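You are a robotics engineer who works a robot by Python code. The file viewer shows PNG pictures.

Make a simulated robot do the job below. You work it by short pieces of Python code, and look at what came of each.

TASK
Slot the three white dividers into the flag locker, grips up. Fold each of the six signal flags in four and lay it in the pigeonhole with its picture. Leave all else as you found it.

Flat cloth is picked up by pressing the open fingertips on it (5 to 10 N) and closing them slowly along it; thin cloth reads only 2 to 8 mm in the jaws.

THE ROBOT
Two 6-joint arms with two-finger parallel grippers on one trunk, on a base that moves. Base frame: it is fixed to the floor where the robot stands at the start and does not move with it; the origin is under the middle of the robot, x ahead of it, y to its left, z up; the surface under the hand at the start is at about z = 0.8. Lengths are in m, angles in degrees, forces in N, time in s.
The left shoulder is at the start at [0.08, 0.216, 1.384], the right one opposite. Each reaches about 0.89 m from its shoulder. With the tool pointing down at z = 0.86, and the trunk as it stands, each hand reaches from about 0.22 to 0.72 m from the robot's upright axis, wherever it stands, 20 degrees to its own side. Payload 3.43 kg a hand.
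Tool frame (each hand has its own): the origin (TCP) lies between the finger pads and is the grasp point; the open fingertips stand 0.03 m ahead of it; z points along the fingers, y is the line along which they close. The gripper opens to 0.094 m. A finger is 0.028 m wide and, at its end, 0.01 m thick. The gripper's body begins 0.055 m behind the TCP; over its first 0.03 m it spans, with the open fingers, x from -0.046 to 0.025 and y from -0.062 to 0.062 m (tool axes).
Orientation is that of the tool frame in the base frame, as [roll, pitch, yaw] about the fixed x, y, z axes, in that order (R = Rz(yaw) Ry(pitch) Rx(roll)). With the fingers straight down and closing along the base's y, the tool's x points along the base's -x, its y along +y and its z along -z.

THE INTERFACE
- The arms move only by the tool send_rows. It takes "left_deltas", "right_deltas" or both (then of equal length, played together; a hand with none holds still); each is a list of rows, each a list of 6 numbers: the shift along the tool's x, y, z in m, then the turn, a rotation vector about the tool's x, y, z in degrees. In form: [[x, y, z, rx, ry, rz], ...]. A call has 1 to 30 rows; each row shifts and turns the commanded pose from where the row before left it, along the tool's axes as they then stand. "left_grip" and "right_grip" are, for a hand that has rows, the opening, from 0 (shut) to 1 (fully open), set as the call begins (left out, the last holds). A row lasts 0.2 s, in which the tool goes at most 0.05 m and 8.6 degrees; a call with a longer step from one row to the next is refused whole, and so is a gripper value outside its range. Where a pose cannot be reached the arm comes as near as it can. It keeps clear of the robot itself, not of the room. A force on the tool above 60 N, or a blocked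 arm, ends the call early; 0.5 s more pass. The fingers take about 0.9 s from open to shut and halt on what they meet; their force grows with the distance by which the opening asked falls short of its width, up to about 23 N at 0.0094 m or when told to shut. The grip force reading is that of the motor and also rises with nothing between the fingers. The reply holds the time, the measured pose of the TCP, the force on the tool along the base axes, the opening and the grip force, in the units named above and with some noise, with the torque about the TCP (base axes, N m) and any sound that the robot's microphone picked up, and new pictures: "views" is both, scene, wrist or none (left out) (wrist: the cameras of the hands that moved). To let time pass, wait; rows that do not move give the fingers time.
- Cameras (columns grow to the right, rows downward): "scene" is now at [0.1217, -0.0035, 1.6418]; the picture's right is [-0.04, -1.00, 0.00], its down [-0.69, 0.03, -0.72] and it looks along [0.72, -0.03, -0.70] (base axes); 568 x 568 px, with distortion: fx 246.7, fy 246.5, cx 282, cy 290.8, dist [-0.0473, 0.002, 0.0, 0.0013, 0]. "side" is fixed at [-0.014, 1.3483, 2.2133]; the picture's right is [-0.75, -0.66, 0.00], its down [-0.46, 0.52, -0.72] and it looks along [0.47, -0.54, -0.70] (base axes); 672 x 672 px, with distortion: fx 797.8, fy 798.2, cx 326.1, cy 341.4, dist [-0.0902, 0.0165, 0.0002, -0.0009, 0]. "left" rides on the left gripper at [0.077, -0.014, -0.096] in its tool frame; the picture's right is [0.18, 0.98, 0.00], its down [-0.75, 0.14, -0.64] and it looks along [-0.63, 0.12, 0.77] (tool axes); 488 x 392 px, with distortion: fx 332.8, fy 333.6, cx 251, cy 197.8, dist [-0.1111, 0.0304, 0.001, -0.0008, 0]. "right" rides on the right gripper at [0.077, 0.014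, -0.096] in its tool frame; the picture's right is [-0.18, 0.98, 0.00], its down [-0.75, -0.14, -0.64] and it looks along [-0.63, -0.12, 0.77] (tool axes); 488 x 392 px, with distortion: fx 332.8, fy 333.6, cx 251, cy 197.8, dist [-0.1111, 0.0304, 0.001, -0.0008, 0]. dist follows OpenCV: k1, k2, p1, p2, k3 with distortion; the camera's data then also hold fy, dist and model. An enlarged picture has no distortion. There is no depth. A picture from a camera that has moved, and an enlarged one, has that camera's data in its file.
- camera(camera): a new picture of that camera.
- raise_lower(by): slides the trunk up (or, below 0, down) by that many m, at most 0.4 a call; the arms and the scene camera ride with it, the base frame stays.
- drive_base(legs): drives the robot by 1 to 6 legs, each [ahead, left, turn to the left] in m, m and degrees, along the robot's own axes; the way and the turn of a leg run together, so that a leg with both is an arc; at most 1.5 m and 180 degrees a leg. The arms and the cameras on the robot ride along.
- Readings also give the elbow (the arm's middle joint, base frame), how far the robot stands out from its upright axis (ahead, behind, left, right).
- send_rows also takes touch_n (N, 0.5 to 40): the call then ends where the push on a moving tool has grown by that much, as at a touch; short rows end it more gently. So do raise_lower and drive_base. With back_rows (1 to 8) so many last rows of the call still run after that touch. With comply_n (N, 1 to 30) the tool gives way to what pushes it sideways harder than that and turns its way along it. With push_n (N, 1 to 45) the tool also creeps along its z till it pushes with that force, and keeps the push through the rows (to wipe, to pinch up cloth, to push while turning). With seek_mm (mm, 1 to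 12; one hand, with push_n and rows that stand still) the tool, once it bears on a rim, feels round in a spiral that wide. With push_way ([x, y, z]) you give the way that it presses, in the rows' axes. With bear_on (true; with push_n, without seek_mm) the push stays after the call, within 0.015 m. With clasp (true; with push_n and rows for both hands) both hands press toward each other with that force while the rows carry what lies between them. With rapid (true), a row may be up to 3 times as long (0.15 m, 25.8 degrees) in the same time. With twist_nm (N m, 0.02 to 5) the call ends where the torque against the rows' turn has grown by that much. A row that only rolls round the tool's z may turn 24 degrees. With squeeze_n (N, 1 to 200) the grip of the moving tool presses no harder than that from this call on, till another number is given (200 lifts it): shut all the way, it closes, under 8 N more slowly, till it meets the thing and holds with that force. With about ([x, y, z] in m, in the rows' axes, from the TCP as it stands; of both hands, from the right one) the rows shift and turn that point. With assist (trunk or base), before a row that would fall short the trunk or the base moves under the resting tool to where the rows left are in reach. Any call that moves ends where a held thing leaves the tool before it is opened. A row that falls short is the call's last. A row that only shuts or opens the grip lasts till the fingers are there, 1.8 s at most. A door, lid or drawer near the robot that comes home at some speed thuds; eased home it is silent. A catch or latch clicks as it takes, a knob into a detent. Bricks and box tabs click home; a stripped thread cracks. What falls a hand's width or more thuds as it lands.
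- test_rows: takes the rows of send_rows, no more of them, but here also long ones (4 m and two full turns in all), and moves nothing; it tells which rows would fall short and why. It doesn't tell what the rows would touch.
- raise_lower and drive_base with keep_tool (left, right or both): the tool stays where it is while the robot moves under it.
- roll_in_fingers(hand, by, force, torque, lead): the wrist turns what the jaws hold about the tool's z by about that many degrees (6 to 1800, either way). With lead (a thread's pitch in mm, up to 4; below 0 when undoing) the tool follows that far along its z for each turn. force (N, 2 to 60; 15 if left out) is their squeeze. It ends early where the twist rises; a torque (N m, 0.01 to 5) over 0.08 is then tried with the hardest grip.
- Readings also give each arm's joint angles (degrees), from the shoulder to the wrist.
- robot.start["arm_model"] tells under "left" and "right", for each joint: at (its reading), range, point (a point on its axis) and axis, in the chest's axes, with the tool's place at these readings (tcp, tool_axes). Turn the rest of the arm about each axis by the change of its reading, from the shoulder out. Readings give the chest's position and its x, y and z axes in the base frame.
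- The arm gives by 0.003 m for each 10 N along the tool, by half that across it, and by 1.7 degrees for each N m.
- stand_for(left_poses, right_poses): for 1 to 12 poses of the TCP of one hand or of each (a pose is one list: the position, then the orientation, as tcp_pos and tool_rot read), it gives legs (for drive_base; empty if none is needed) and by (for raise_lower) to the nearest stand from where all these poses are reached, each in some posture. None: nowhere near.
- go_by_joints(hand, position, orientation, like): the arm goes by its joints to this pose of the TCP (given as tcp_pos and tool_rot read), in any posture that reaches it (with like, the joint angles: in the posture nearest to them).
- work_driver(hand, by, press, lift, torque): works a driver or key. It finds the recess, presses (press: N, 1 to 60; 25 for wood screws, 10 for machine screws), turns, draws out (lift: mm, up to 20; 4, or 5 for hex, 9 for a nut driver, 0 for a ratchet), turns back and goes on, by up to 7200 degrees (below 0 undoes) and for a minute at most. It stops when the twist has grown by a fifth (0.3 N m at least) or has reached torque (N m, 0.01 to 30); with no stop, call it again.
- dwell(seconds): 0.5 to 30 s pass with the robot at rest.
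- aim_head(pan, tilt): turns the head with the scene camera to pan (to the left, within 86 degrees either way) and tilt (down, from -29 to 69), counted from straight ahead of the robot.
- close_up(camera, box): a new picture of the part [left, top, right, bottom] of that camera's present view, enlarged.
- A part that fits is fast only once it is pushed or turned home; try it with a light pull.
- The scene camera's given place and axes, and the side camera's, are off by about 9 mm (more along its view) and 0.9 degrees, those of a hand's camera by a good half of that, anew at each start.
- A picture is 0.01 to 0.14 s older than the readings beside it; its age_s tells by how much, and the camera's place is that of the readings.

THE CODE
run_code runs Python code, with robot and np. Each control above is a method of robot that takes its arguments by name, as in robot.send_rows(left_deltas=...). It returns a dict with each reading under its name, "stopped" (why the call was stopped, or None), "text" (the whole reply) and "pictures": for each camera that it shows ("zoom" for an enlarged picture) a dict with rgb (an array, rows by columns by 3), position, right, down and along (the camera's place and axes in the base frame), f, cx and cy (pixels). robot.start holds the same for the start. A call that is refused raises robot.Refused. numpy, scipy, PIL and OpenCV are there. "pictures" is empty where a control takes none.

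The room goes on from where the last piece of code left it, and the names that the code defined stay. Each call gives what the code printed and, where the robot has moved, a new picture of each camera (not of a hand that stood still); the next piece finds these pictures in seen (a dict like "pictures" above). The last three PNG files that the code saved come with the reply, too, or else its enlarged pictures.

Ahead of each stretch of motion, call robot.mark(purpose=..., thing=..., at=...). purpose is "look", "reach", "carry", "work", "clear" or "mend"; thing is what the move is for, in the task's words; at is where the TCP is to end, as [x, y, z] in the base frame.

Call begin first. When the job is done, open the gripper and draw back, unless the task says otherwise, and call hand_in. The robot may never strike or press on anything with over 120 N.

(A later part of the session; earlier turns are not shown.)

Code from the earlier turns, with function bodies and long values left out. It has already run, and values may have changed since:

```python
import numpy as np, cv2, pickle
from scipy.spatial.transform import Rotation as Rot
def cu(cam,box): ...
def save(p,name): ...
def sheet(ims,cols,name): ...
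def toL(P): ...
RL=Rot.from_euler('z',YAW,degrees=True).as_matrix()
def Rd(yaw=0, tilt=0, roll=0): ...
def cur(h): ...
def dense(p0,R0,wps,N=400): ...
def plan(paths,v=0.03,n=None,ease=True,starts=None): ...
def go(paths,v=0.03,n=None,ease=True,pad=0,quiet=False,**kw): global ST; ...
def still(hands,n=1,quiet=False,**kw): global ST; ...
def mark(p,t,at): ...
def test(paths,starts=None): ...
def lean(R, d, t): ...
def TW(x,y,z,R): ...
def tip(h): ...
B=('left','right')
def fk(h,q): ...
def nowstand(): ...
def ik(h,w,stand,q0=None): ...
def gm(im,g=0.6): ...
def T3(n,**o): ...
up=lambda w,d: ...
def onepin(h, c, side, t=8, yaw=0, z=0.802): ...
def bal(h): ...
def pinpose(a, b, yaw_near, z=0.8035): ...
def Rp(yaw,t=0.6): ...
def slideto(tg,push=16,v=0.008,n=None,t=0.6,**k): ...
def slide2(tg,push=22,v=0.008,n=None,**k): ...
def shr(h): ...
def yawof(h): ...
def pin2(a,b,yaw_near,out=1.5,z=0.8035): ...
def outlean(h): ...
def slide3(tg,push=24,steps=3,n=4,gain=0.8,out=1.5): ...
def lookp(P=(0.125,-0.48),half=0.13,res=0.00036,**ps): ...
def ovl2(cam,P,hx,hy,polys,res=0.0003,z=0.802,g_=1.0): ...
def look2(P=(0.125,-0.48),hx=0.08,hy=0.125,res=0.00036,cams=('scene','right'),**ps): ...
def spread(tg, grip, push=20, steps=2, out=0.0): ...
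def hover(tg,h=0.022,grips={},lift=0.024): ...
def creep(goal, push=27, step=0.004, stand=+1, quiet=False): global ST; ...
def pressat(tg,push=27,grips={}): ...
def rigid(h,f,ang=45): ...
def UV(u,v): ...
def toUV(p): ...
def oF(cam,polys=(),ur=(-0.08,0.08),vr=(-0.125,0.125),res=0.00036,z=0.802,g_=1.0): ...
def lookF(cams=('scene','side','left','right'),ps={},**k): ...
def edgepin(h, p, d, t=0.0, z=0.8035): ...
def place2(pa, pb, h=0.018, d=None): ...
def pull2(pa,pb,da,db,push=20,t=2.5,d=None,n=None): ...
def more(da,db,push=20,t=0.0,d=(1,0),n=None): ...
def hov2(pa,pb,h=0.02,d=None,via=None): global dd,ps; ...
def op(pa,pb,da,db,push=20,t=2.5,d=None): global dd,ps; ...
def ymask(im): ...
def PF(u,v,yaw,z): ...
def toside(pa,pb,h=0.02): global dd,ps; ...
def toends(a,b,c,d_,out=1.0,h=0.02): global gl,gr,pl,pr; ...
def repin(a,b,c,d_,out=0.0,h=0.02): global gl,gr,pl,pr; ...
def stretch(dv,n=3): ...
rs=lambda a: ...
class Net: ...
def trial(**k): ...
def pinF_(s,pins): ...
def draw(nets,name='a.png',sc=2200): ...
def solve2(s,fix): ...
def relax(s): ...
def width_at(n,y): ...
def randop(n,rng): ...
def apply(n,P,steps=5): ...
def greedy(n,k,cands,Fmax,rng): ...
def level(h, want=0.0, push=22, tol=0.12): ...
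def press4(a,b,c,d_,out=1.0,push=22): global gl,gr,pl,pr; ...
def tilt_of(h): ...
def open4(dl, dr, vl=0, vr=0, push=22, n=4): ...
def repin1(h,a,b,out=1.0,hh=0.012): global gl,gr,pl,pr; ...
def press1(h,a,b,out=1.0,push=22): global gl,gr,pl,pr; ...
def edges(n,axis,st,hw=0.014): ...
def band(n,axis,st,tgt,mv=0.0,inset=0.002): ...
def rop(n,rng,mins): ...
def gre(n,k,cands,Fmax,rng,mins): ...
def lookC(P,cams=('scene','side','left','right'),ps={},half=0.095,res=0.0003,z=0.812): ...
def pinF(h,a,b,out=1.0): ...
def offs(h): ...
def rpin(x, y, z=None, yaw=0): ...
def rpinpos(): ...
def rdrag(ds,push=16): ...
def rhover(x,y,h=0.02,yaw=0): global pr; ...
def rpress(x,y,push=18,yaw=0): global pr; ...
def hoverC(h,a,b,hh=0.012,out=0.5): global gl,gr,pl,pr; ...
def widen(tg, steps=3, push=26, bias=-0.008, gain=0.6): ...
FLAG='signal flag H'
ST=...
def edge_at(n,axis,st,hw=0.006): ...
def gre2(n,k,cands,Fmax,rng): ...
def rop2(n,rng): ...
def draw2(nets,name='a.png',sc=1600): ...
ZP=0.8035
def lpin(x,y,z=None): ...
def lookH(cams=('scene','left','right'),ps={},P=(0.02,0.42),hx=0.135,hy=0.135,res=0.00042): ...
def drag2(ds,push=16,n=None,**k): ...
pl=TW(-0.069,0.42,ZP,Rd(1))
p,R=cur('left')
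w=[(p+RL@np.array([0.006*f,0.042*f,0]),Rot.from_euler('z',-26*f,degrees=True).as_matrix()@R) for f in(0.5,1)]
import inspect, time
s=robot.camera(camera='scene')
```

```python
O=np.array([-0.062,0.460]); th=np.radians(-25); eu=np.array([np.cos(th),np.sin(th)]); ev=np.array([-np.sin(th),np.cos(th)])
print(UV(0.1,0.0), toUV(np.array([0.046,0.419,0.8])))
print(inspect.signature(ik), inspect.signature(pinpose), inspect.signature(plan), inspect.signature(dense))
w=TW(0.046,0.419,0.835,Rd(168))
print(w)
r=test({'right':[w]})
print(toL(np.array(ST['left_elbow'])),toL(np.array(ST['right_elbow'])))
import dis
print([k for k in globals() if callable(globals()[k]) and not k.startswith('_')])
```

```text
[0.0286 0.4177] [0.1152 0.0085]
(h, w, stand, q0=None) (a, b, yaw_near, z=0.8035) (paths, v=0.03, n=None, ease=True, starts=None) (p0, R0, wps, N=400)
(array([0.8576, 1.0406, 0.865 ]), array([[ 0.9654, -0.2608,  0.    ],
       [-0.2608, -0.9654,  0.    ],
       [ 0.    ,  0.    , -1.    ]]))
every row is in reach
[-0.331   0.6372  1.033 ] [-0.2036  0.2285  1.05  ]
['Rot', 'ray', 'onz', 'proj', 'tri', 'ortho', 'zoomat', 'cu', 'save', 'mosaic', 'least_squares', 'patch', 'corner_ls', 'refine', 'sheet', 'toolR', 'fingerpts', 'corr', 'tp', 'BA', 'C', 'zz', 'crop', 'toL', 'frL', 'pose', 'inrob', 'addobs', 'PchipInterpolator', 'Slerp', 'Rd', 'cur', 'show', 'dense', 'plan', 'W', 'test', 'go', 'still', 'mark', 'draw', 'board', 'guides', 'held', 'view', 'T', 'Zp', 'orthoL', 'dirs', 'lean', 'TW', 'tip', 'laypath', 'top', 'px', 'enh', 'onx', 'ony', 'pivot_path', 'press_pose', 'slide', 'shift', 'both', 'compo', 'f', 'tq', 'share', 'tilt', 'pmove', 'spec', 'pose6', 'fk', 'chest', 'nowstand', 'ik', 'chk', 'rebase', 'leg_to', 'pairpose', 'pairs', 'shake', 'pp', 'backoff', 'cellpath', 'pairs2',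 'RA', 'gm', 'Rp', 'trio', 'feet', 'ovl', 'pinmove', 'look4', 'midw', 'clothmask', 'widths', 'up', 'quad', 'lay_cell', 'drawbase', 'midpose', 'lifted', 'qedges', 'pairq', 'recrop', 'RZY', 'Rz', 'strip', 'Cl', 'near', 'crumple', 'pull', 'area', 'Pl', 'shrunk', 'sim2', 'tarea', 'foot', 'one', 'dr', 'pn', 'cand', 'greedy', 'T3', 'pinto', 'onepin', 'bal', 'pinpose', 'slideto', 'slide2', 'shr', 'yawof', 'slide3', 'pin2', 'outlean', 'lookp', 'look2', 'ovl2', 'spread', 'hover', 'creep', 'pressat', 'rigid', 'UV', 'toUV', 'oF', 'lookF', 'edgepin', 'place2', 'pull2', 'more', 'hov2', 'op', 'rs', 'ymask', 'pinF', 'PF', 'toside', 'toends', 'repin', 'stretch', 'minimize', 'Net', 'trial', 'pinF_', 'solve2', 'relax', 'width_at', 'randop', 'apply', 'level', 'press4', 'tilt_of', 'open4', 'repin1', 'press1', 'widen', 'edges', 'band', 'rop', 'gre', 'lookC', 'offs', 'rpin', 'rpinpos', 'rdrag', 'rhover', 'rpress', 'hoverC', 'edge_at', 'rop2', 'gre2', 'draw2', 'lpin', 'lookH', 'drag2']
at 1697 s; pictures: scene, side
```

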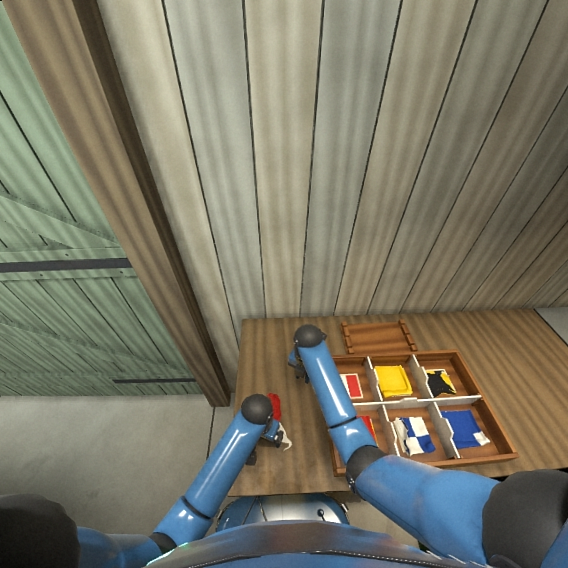

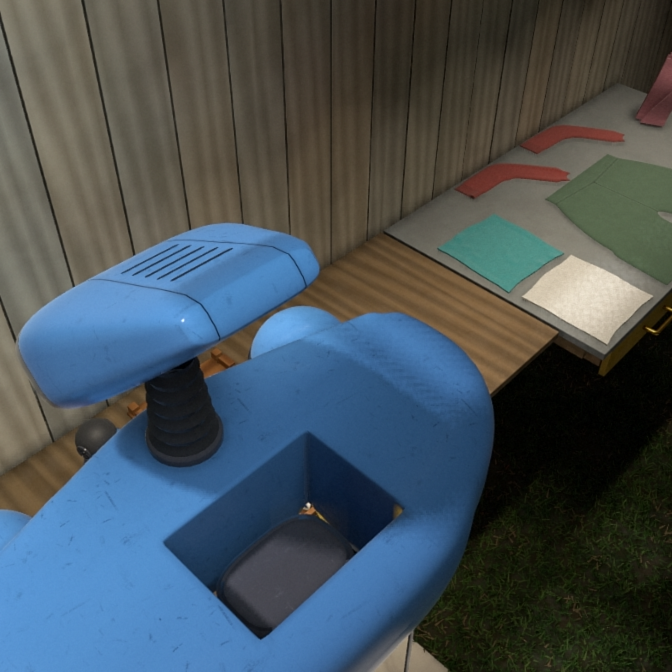

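```python
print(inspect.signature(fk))
am=robot.start['arm_model']
for h in B:
    print(h, am[h].keys() if isinstance(am[h],dict) else type(am[h]))
print(am['right'])
r=ik('right',w,nowstand()); print(r)
```

```text
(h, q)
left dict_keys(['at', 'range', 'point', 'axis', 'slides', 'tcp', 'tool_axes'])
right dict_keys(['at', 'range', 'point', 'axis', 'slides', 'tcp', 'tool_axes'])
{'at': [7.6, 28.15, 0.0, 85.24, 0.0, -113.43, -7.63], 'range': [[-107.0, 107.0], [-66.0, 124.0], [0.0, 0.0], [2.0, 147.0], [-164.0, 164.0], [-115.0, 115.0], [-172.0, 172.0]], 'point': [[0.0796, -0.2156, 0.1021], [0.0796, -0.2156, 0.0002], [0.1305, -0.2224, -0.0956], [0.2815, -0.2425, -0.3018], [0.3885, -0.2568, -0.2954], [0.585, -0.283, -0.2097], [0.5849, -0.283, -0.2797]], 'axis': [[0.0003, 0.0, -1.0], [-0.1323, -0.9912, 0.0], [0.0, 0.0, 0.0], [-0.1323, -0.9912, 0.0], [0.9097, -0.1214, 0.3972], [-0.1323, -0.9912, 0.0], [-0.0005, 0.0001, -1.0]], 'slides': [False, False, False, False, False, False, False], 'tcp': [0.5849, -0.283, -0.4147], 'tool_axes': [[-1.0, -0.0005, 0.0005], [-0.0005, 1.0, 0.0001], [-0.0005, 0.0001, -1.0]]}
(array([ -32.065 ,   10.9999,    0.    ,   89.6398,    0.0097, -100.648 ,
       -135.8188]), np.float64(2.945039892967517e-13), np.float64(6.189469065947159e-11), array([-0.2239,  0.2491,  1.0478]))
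at 1697 s; pictures: none, as the robot has not moved
```

```python
mark('reach',FLAG,(0.046,0.419,0.855))
go({'right':[TW(0.078,0.385,0.848,Rd(160)),TW(0.046,0.419,0.828,Rd(168))]},v=0.018,right_grip=0.24)
print(ST['left_ft_force'],ST['right_ft_force'],tip('right'),tip('left'))
lookH(P=(0.02,0.43),hx=0.08,hy=0.08,res=0.00025)
```

```text
t=1700.1 stop=None H=1.396 base=[0.4174, 1.0543, -3.0]
 right L=[0.0469 0.4191 0.8581] rot=[-179.9, -0.1, -15.0] F=[2.8, -1.1, 0.6] gap=0.0236 gf=0.0 J=[-32.0, 10.8, 0.0, 88.7, 0.0, -99.3, -135.9]
right joints allow a turn about the tool's z of: [150.0, -30.0]
[-1.6, -1.2, 15.4] [2.8, -1.1, 0.6] [0.047  0.4192 0.8281] [-0.0618  0.4603  0.8006]
at 1700 s; pictures: scene, right, side, b.png
```

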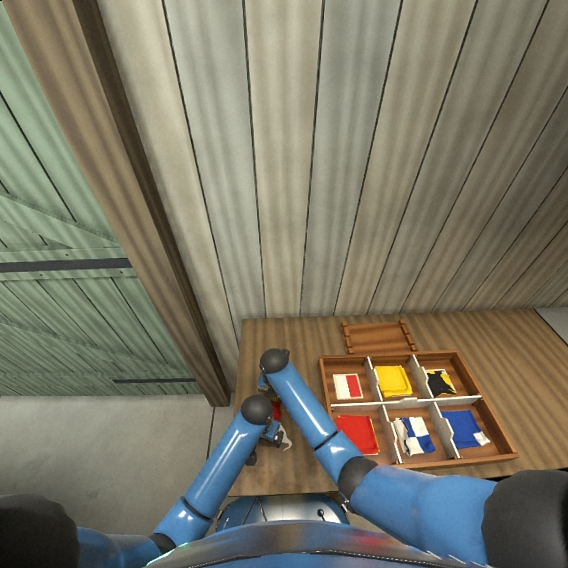

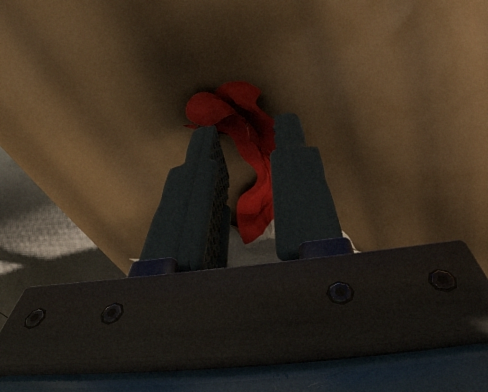

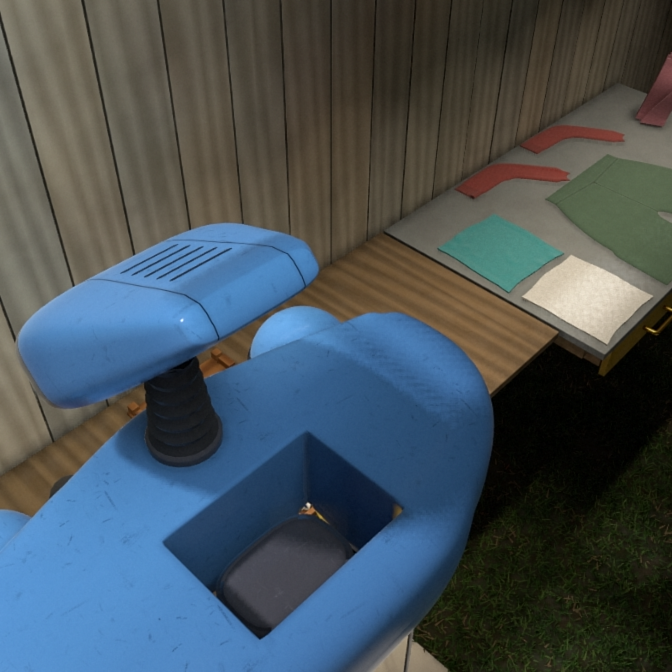

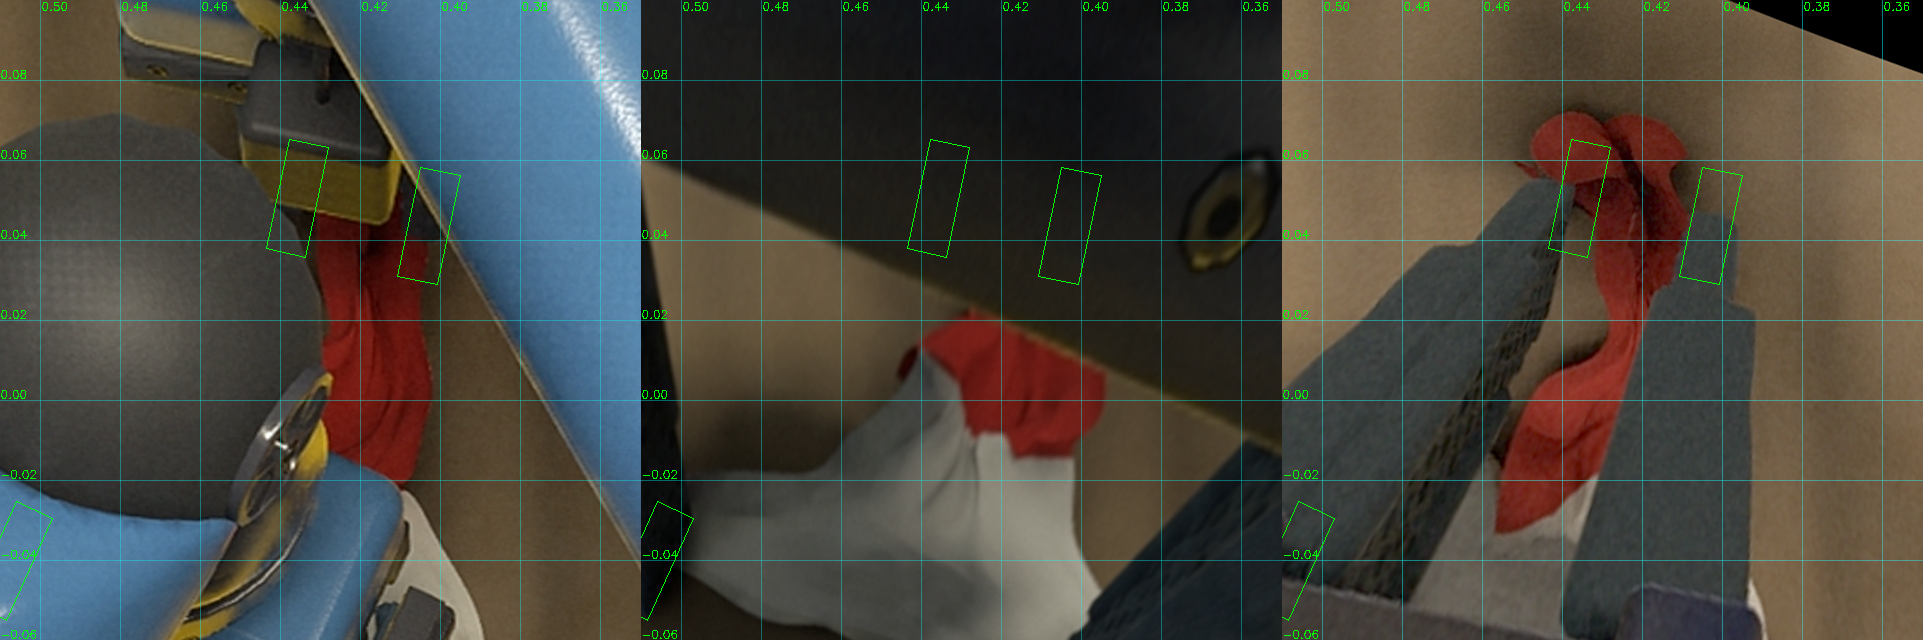

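```python
p=cu('right',[165,65,305,205]); im=p['rgb'] if isinstance(p,dict) and 'rgb' in p else p
print(type(im), getattr(im,'shape',None))
def redenh(im):
    r=im[...,0].astype(np.float32)
    m=(im[...,0].astype(int)>im[...,1].astype(int)*1.8)
    lo,hi=np.percentile(r[m],[1,99.5]) if m.sum()>50 else (0,255)
    g=np.clip((r-lo)/(hi-lo),0,1)**0.8*255
    o=gm(im,0.7).copy()
    o[m]=np.stack([g,g*0.55,g*0.5],-1)[m].astype(np.uint8)
    return o
p2=cu('right',[180,130,320,270]); im2=p2['rgb'] if isinstance(p2,dict) else p2
sheet([cv2.resize(redenh(im),(800,800)),cv2.resize(redenh(im2),(800,800))],2,'a.png')
```

```text
<class 'numpy.ndarray'> (392, 488, 3)
at 1700 s; pictures: a.png
```

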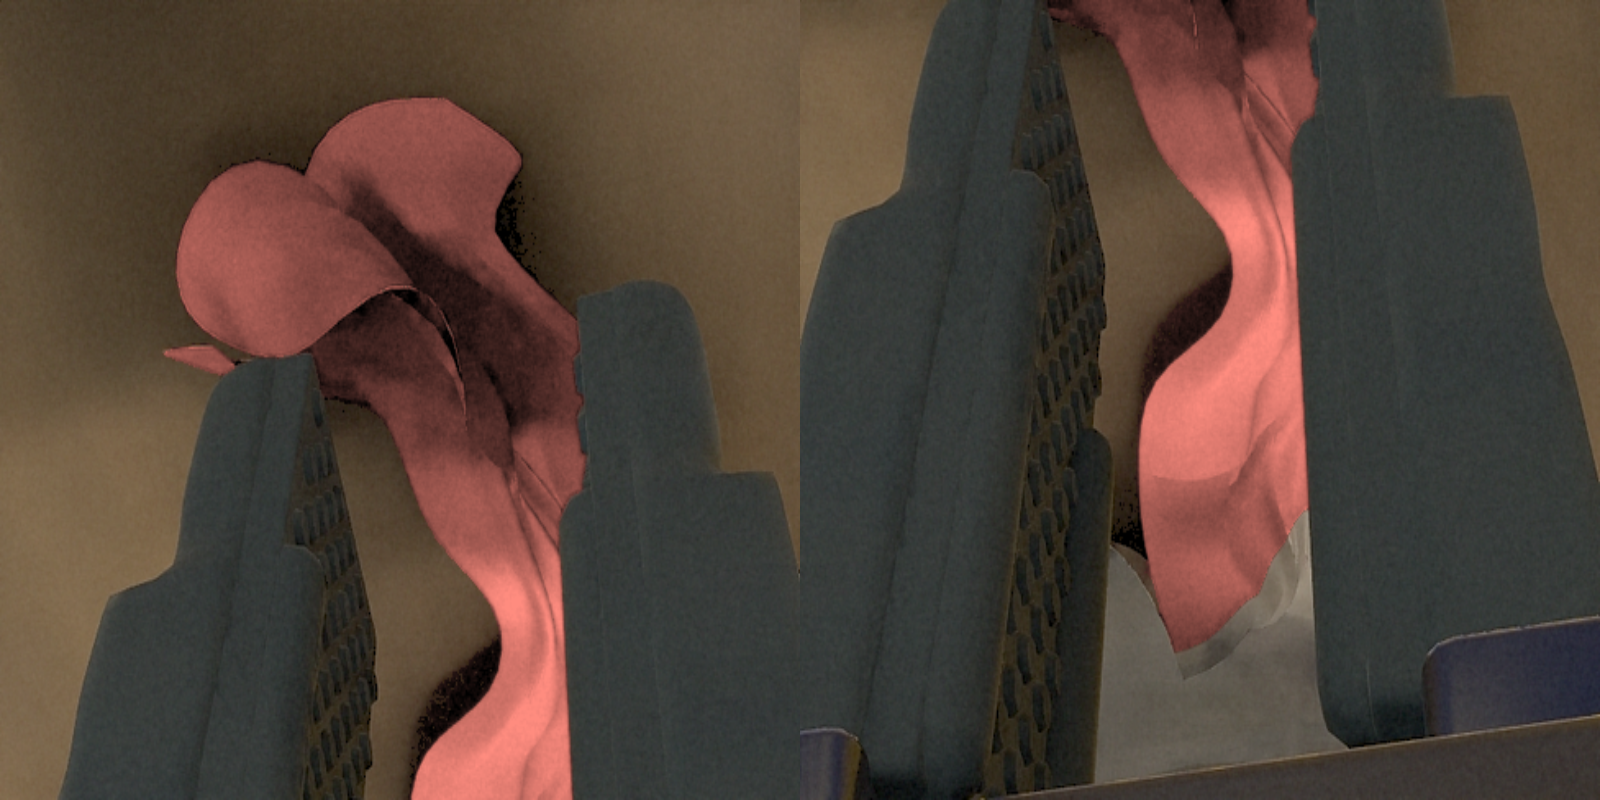

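```python
def gfor(gap): return float(np.clip(gap/0.094,0,1))
R=lean(Rd(165),np.array([-eu[0],-eu[1],0]),2.0)
w=TW(0.0375,0.419,0.8035,R)
mark('reach',FLAG,toL(w[0]))
go({'right':[up(w,0.012),w]},v=0.007,right_grip=gfor(0.0155))
still(['right'],n=5,push_n=24)
bal('right')
print(ST['left_ft_force'],tip('right'),tip('left'))
lookH(cams=('scene','right'),P=(0.02,0.43),hx=0.08,hy=0.08,res=0.00025)
```

```text
t=1701.6 stop=None H=1.396 base=[0.4174, 1.0543, -3.0]
 right L=[0.0381 0.4183 0.8329] rot=[-179.7, 2.0, -17.7] F=[1.1, 0.7, 1.5] gap=0.0156 gf=0.1 J=[-31.8, 10.2, 0.0, 84.8, 1.7, -96.3, -133.3]
right joints allow a turn about the tool's z of: [150.0, -40.0]
t=1702.9 stop=None H=1.396 base=[0.4174, 1.0542, -3.0]
 right L=[0.0389 0.4194 0.8315] rot=[-179.3, 1.4, -17.8] F=[-2.0, -3.0, 24.1] gap=0.0144 gf=0.0 J=[-31.8, 10.3, 0.0, 84.3, 1.5, -95.3, -133.2]
left_mean force: [1.19, -0.09, 14.16]
right_mean force: [-1.19, -1.93, 17.82]
right joints allow a turn about the tool's z of: [300.0, -40.0]
right F [-2.  -3.  24.1] load share to the far/left finger -0.48 tilt 0.70 tip [0.0383 0.4199 0.8015] gap 0.0144
[1.8, 0.3, 14.2] [0.0383 0.4199 0.8015] [-0.062   0.4602  0.8006]
at 1703 s; pictures: scene, right, side, b.png
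```

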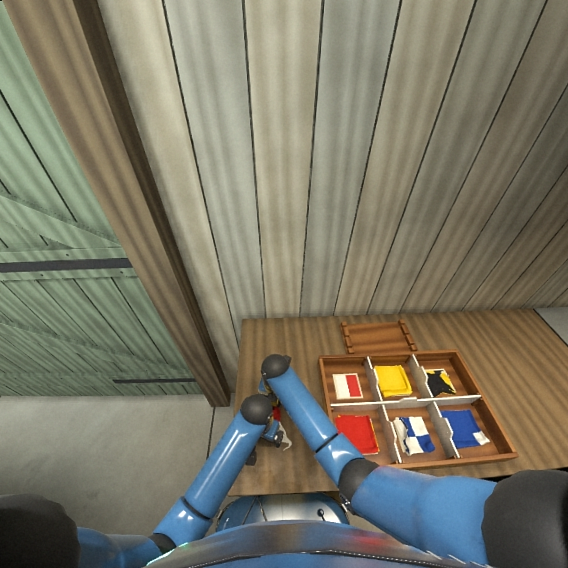

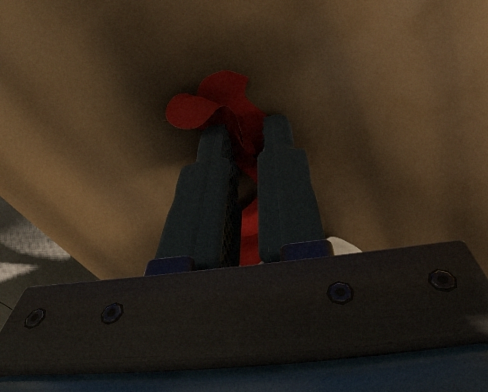

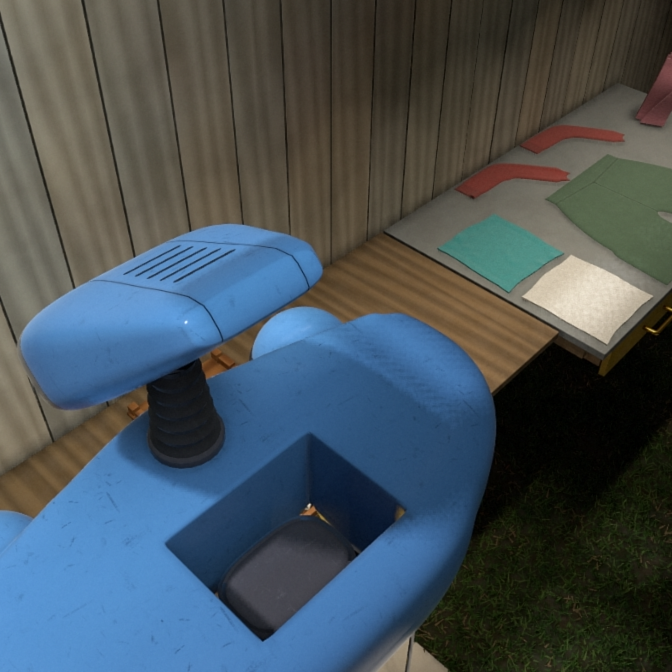

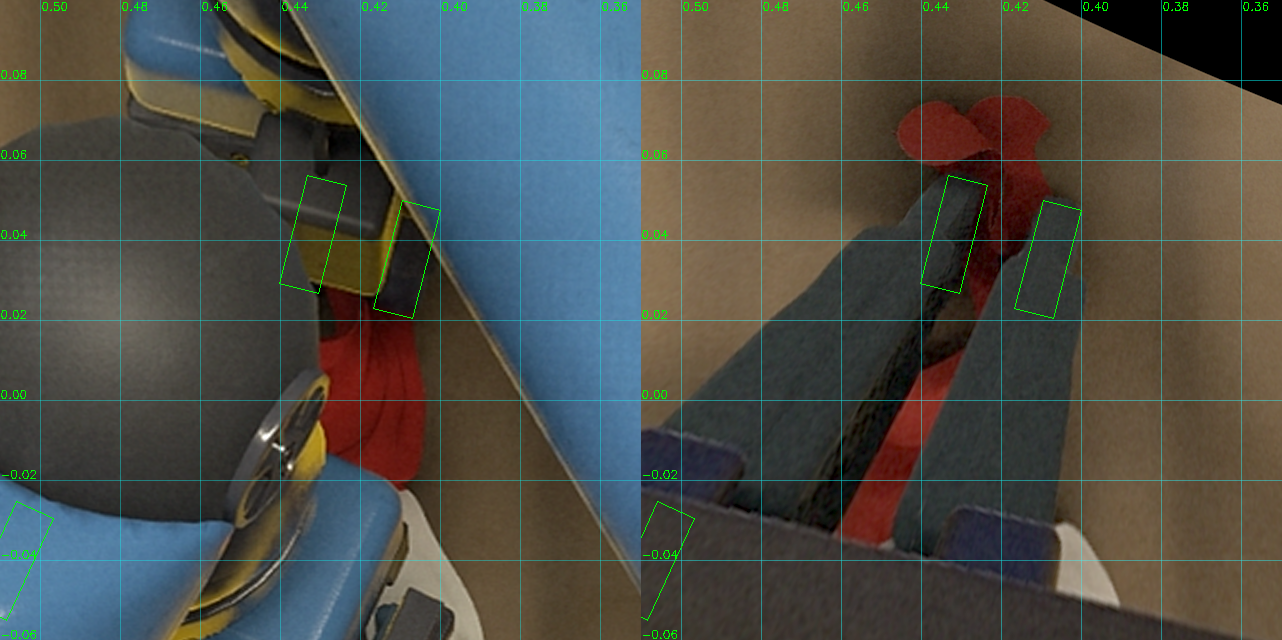

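```python
widen({'right':(0.0,0.024,0.006)},steps=2,push=26)
bal('right')
print(ST['left_ft_force'],tip('right'),tip('left'),yawof('right'))
lookH(cams=('scene','right'),P=(0.02,0.43),hx=0.08,hy=0.08,res=0.00025)
```

```text
right F [-3.2 -5.3 25.3] off 0.009 tilt 0.80 [0.0425 0.424  0.8014] 0.0264
right F [-4.4 -5.  25.8] off 0.000 tilt 0.80 [0.0466 0.4282 0.8013] 0.0392
right F [-4.7 -4.8 25.8] load share to the far/left finger 0.01 tilt 0.80 tip [0.0466 0.4282 0.8013] gap 0.0392
[1.6, 0.5, 13.4] [0.0466 0.4282 0.8013] [-0.0622  0.4602  0.8006] -195.09960143172202
at 1705 s; pictures: scene, right, side, b.png
```

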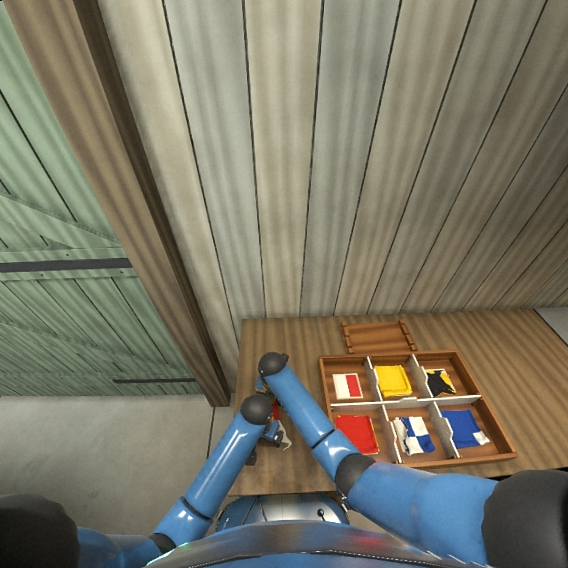

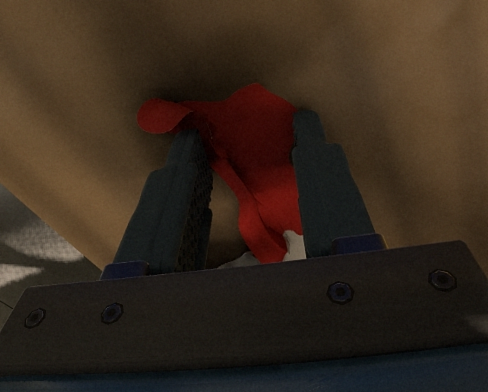

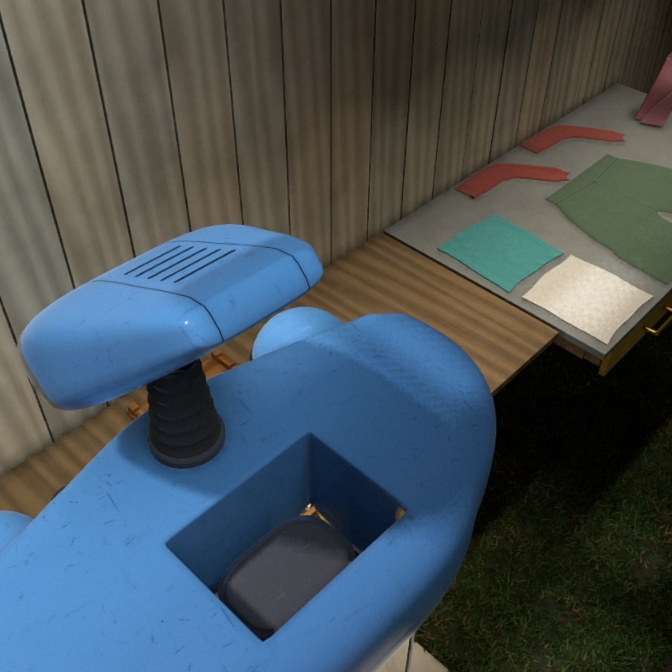

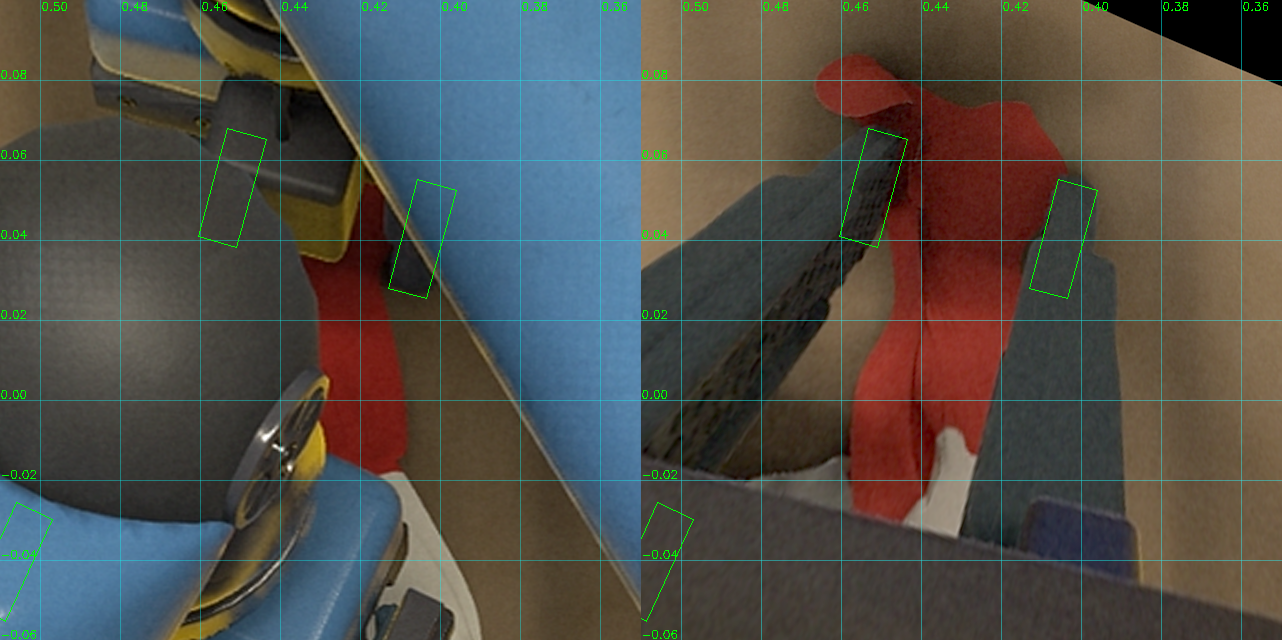

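```python
widen({'right':(0.042,0.0,0.015)},steps=3,push=26)
bal('right')
print(ST['left_ft_force'],tip('right'),tip('left'),yawof('right'))
lookH(P=(0.01,0.43),hx=0.11,hy=0.11,res=0.00035)
```

```text
right F [-1.1  8.1 24.8] off -0.035 tilt 0.90 [0.0504 0.4236 0.8014] 0.053
right F [-0.4  5.  25.9] off -0.023 tilt 0.10 [0.0534 0.4145 0.8011] 0.0672
right F [-4.6  6.2 26.8] off -0.021 tilt 0.10 [0.0554 0.406  0.8011] 0.0818
right F [-4.3  6.4 26.8] load share to the far/left finger -0.46 tilt 0.10 tip [0.0554 0.406  0.8011] gap 0.0818
[0.7, -1.5, 13.6] [0.0554 0.406  0.8011] [-0.0625  0.4612  0.8006] -194.68633672416883
at 1708 s; pictures: scene, right, side, b.png
```

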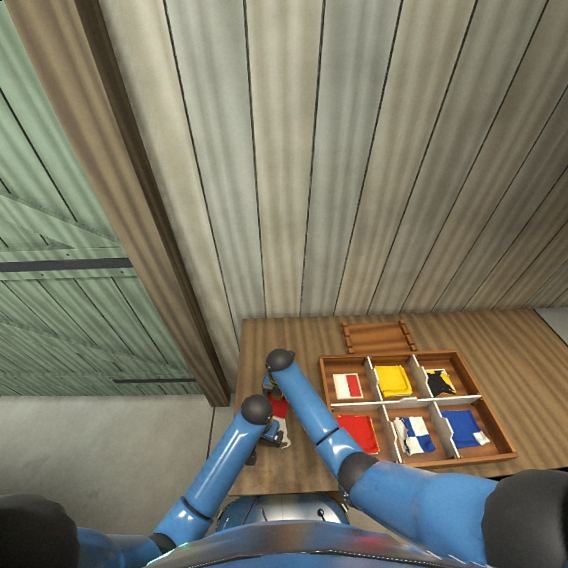

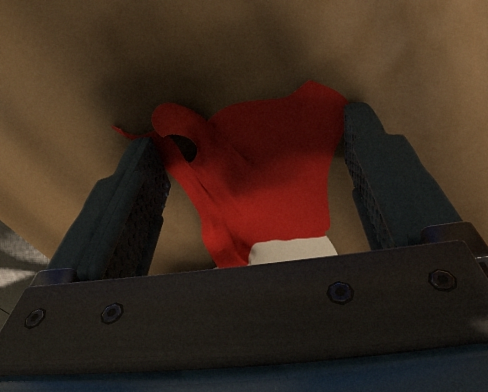

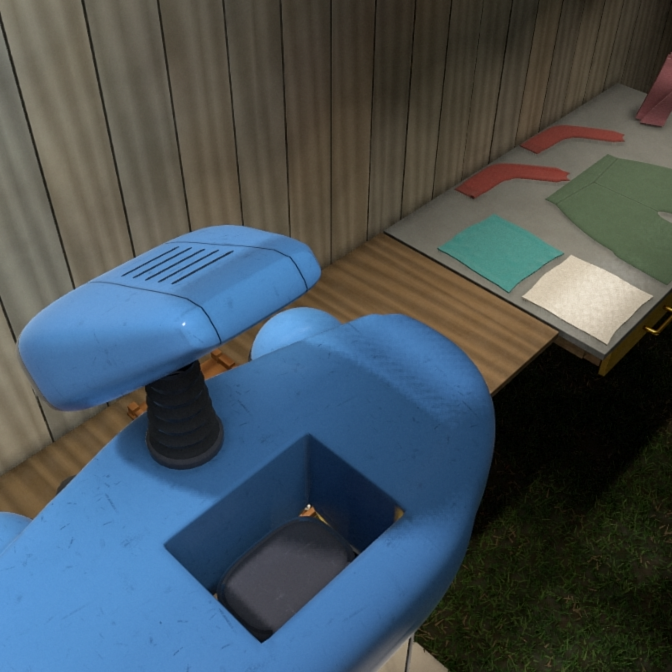

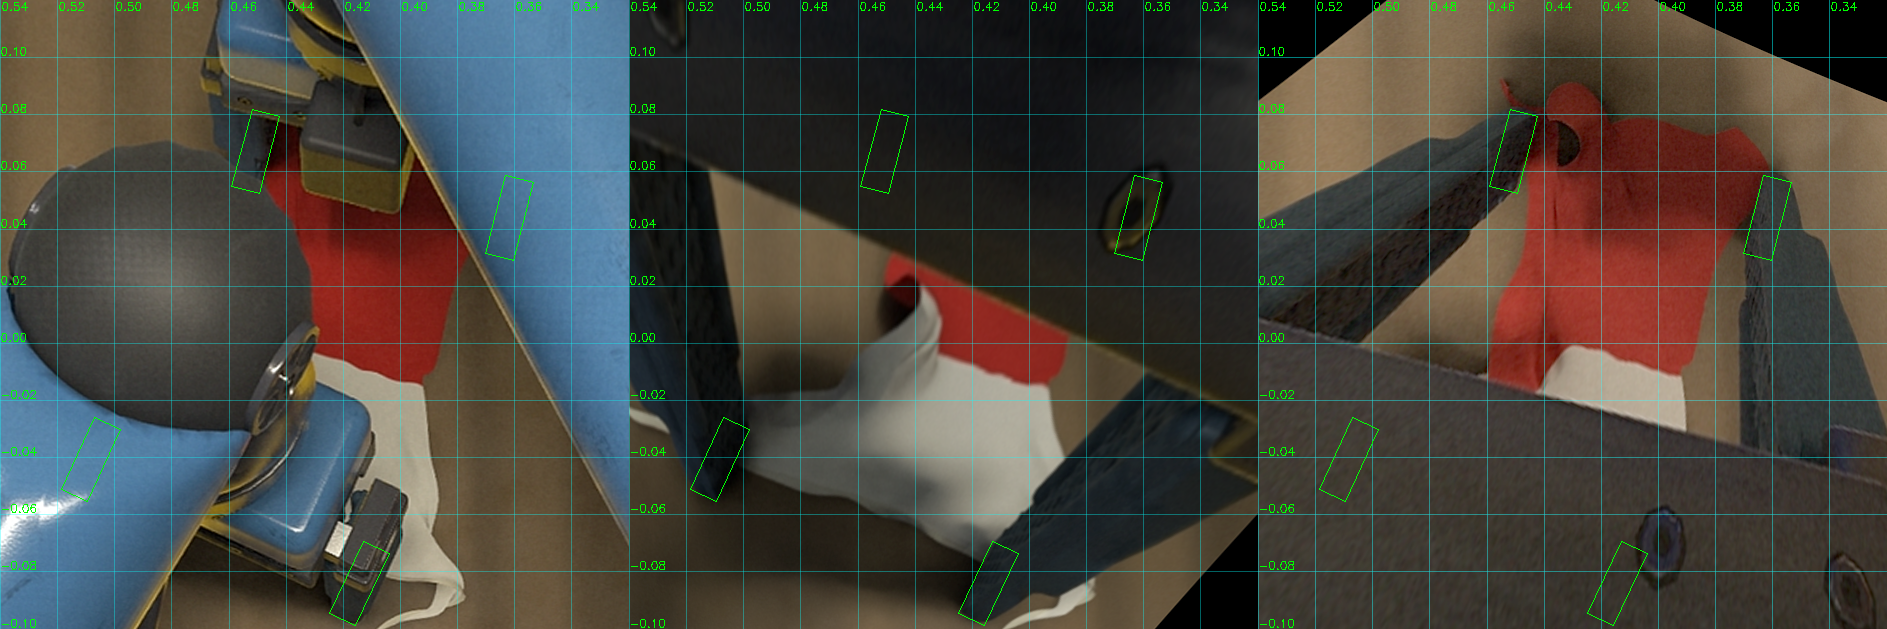

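```python
def slideR(tg,push=22,n=6,**k):
    """tg: h -> (x,y,dyaw) target tip centre in the locker frame; keeps height and tilt"""
    paths={}
    for h,(x,y,dy) in tg.items():
        p,R=cur(h); t=tip(h)
        R2=Rot.from_euler('z',dy,degrees=True).as_matrix()@R
        paths[h]=[TW(x,y,t[2],R2)]
    h0=list(tg)[-1]
    mark('work',FLAG,toL(paths[h0][0][0]))
    go(paths,n=n,push_n=push,quiet=True,**k)
    for h in tg: bal(h)
c=UV(0.160,0.001); tl=tip('left')
slideR({'left':(tl[0],tl[1],0),'right':(c[0],c[1],-10)},push=24,n=7,right_grip=1.0)
print(toUV(tip('right')),toUV(tip('left')),yawof('right'))
lookH(P=(0.01,0.43),hx=0.125,hy=0.125,res=0.0004)
```

```text
left F [-0.1  2.3 23.6] load share to the far/left finger 0.07 tilt -0.00 tip [-0.0626  0.4611  0.8005] gap 0.0936
right F [-7.3  5.  24.2] load share to the far/left finger -0.37 tilt -0.00 tip [0.0809 0.3923 0.8011] gap 0.0936
[ 0.1581 -0.0009] [-0.001   0.0007] -204.78424248005493
at 1709 s; pictures: scene, right, side, b.png
```

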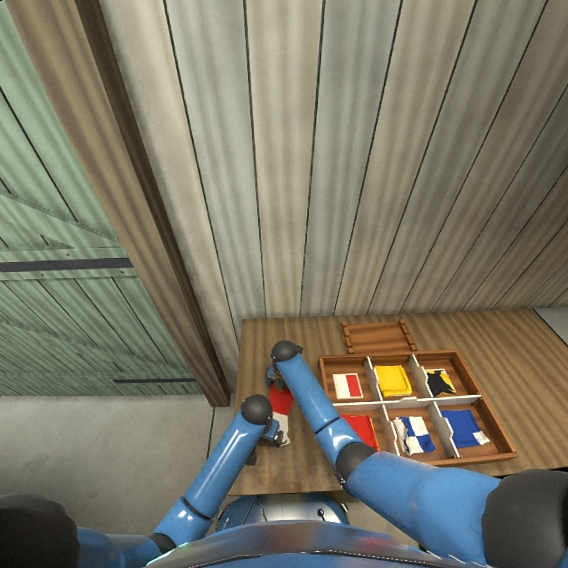

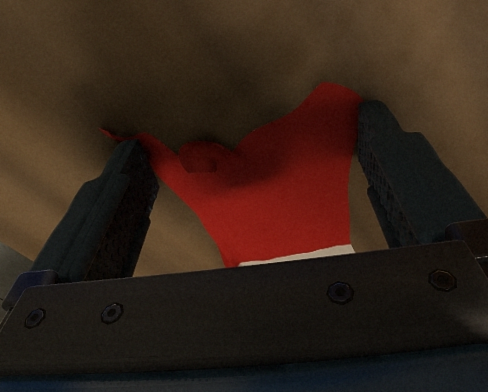

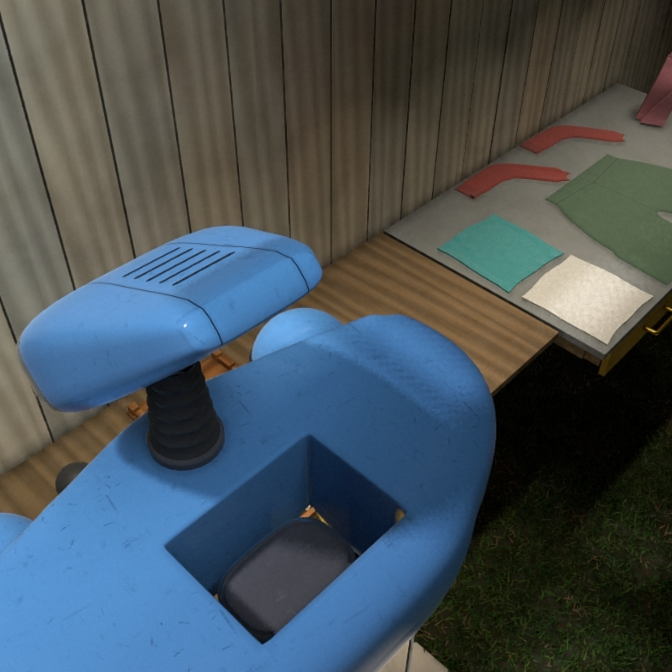

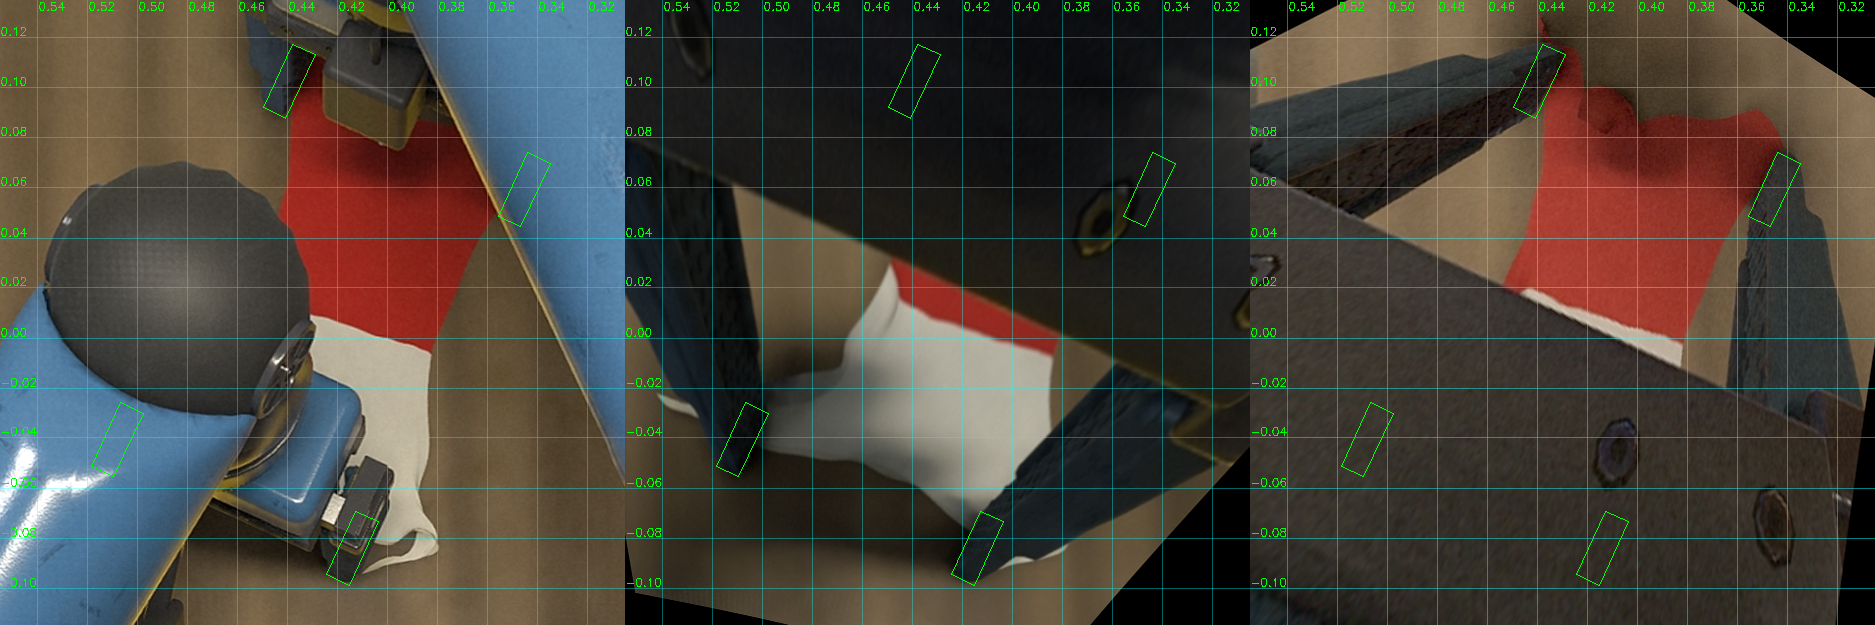

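```python
c=UV(0.180,0.0); l=UV(-0.006,0.0)
slideR({'left':(l[0],l[1],3),'right':(c[0],c[1],-4)},push=24,n=6)
print(toUV(tip('right')),toUV(tip('left')),yawof('right'))
lookH(P=(0.01,0.43),hx=0.135,hy=0.125,res=0.0004)
```

```text
left F [ 5.  -2.5 22.9] load share to the far/left finger 0.21 tilt 0.10 tip [-0.0647  0.4614  0.8005] gap 0.093
right F [-7.9  4.5 24.5] load share to the far/left finger -0.18 tilt -0.00 tip [0.1011 0.3832 0.8011] gap 0.0936
[ 0.1803 -0.0007] [-0.0031  0.0002] -208.58424248005494
at 1711 s; pictures: scene, right, side, b.png
```

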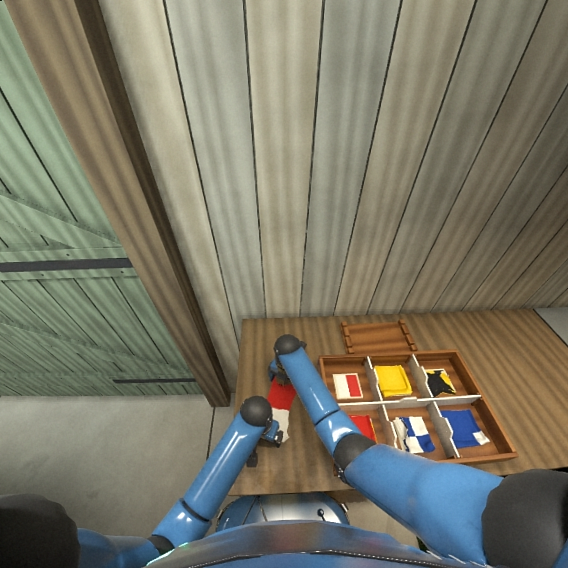

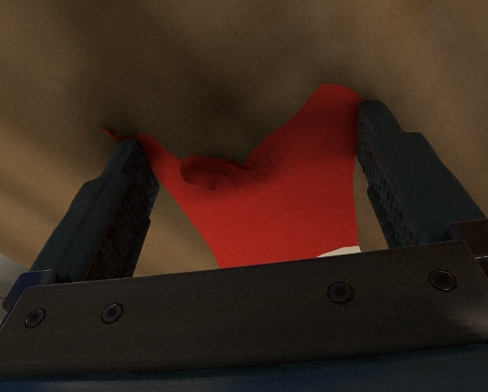

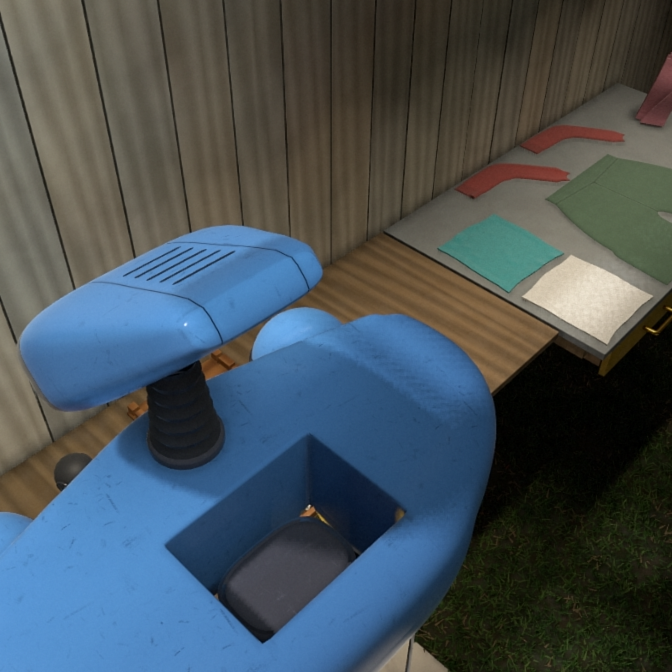

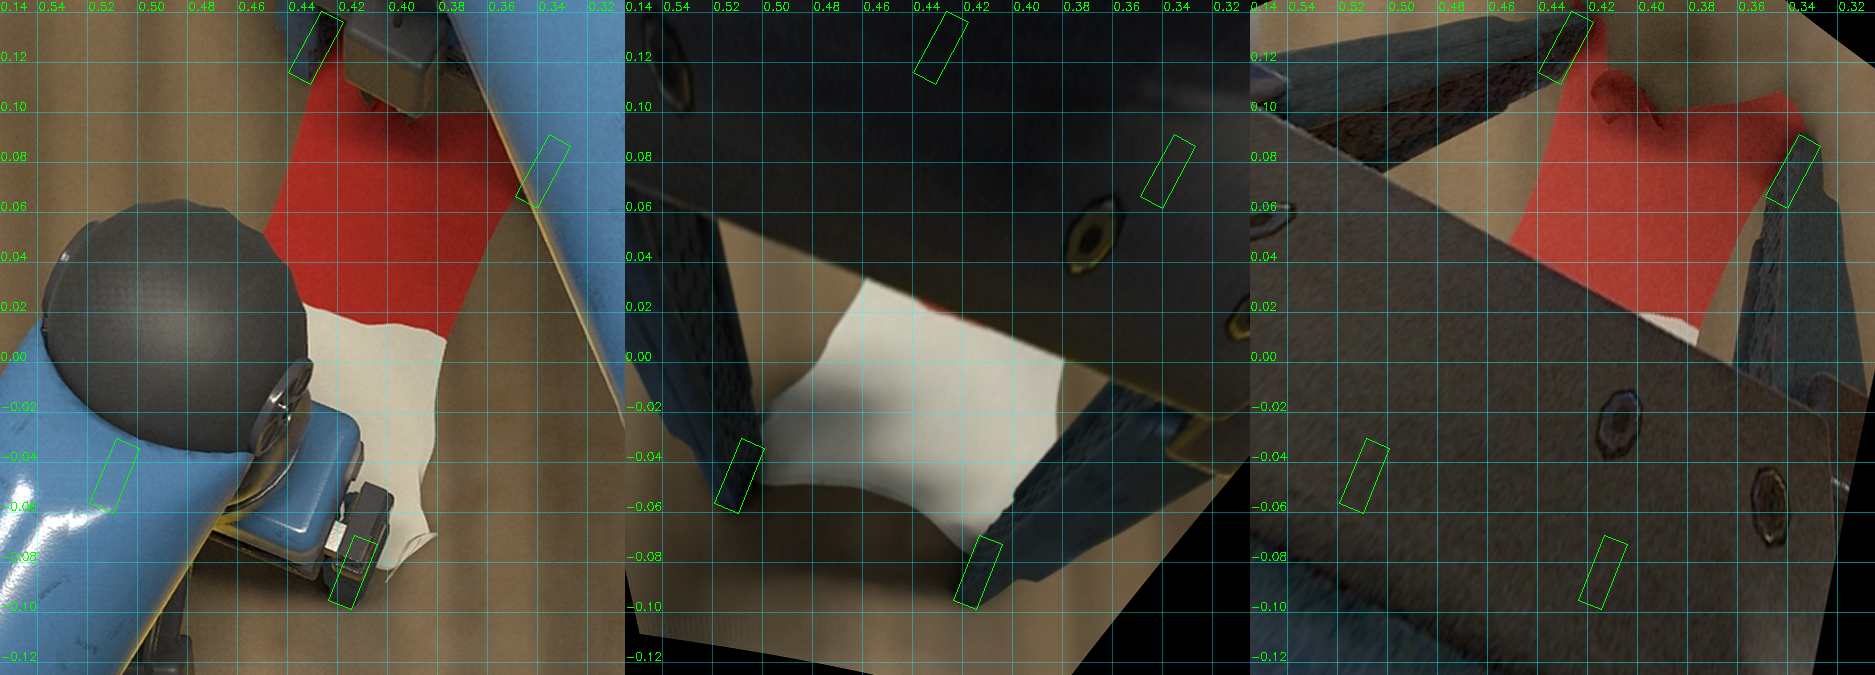

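```python
def swing(tg,hz=0.825,rmin=0.075,v=0.035,**k):
    """tg: h -> (x,y,yaw,z); both hands lift, then go round the common centre, turning on the way"""
    c0=(tip('left')[:2]+tip('right')[:2])/2; c1=(np.array(tg['left'][:2])+np.array(tg['right'][:2]))/2
    paths={}
    for h in B:
        t=tip(h); a0=t[:2]-c0; a1=np.array(tg[h][:2])-c1
        r0,r1=np.linalg.norm(a0),np.linalg.norm(a1); f0=np.arctan2(a0[1],a0[0]); f1=np.arctan2(a1[1],a1[0]); df=(f1-f0+np.pi)%(2*np.pi)-np.pi
        y0=yawof(h); dy=(tg[h][2]-y0+180)%360-180
        ws=[TW(t[0],t[1],t[2]+0.012,cur(h)[1])]
        for s in (0.15,0.4,0.65,0.87,1.0):
            r=r0+(r1-r0)*s
            if s<0.8: r=max(r,rmin)
            c=c0+(c1-c0)*s; f=f0+df*s
            ws.append(TW(c[0]+r*np.cos(f),c[1]+r*np.sin(f),hz if s<1 else tg[h][3],Rd(y0+dy*s)))
        paths[h]=ws
    return paths
a=UV(0.088,0.060); b=UV(0.088,-0.068)
P=swing({'left':(a[0],a[1],-115,0.82),'right':(b[0],b[1],65,0.82)})
r=test(P)
```

```text
every row is in reach
at 1711 s; pictures: scene, side
```

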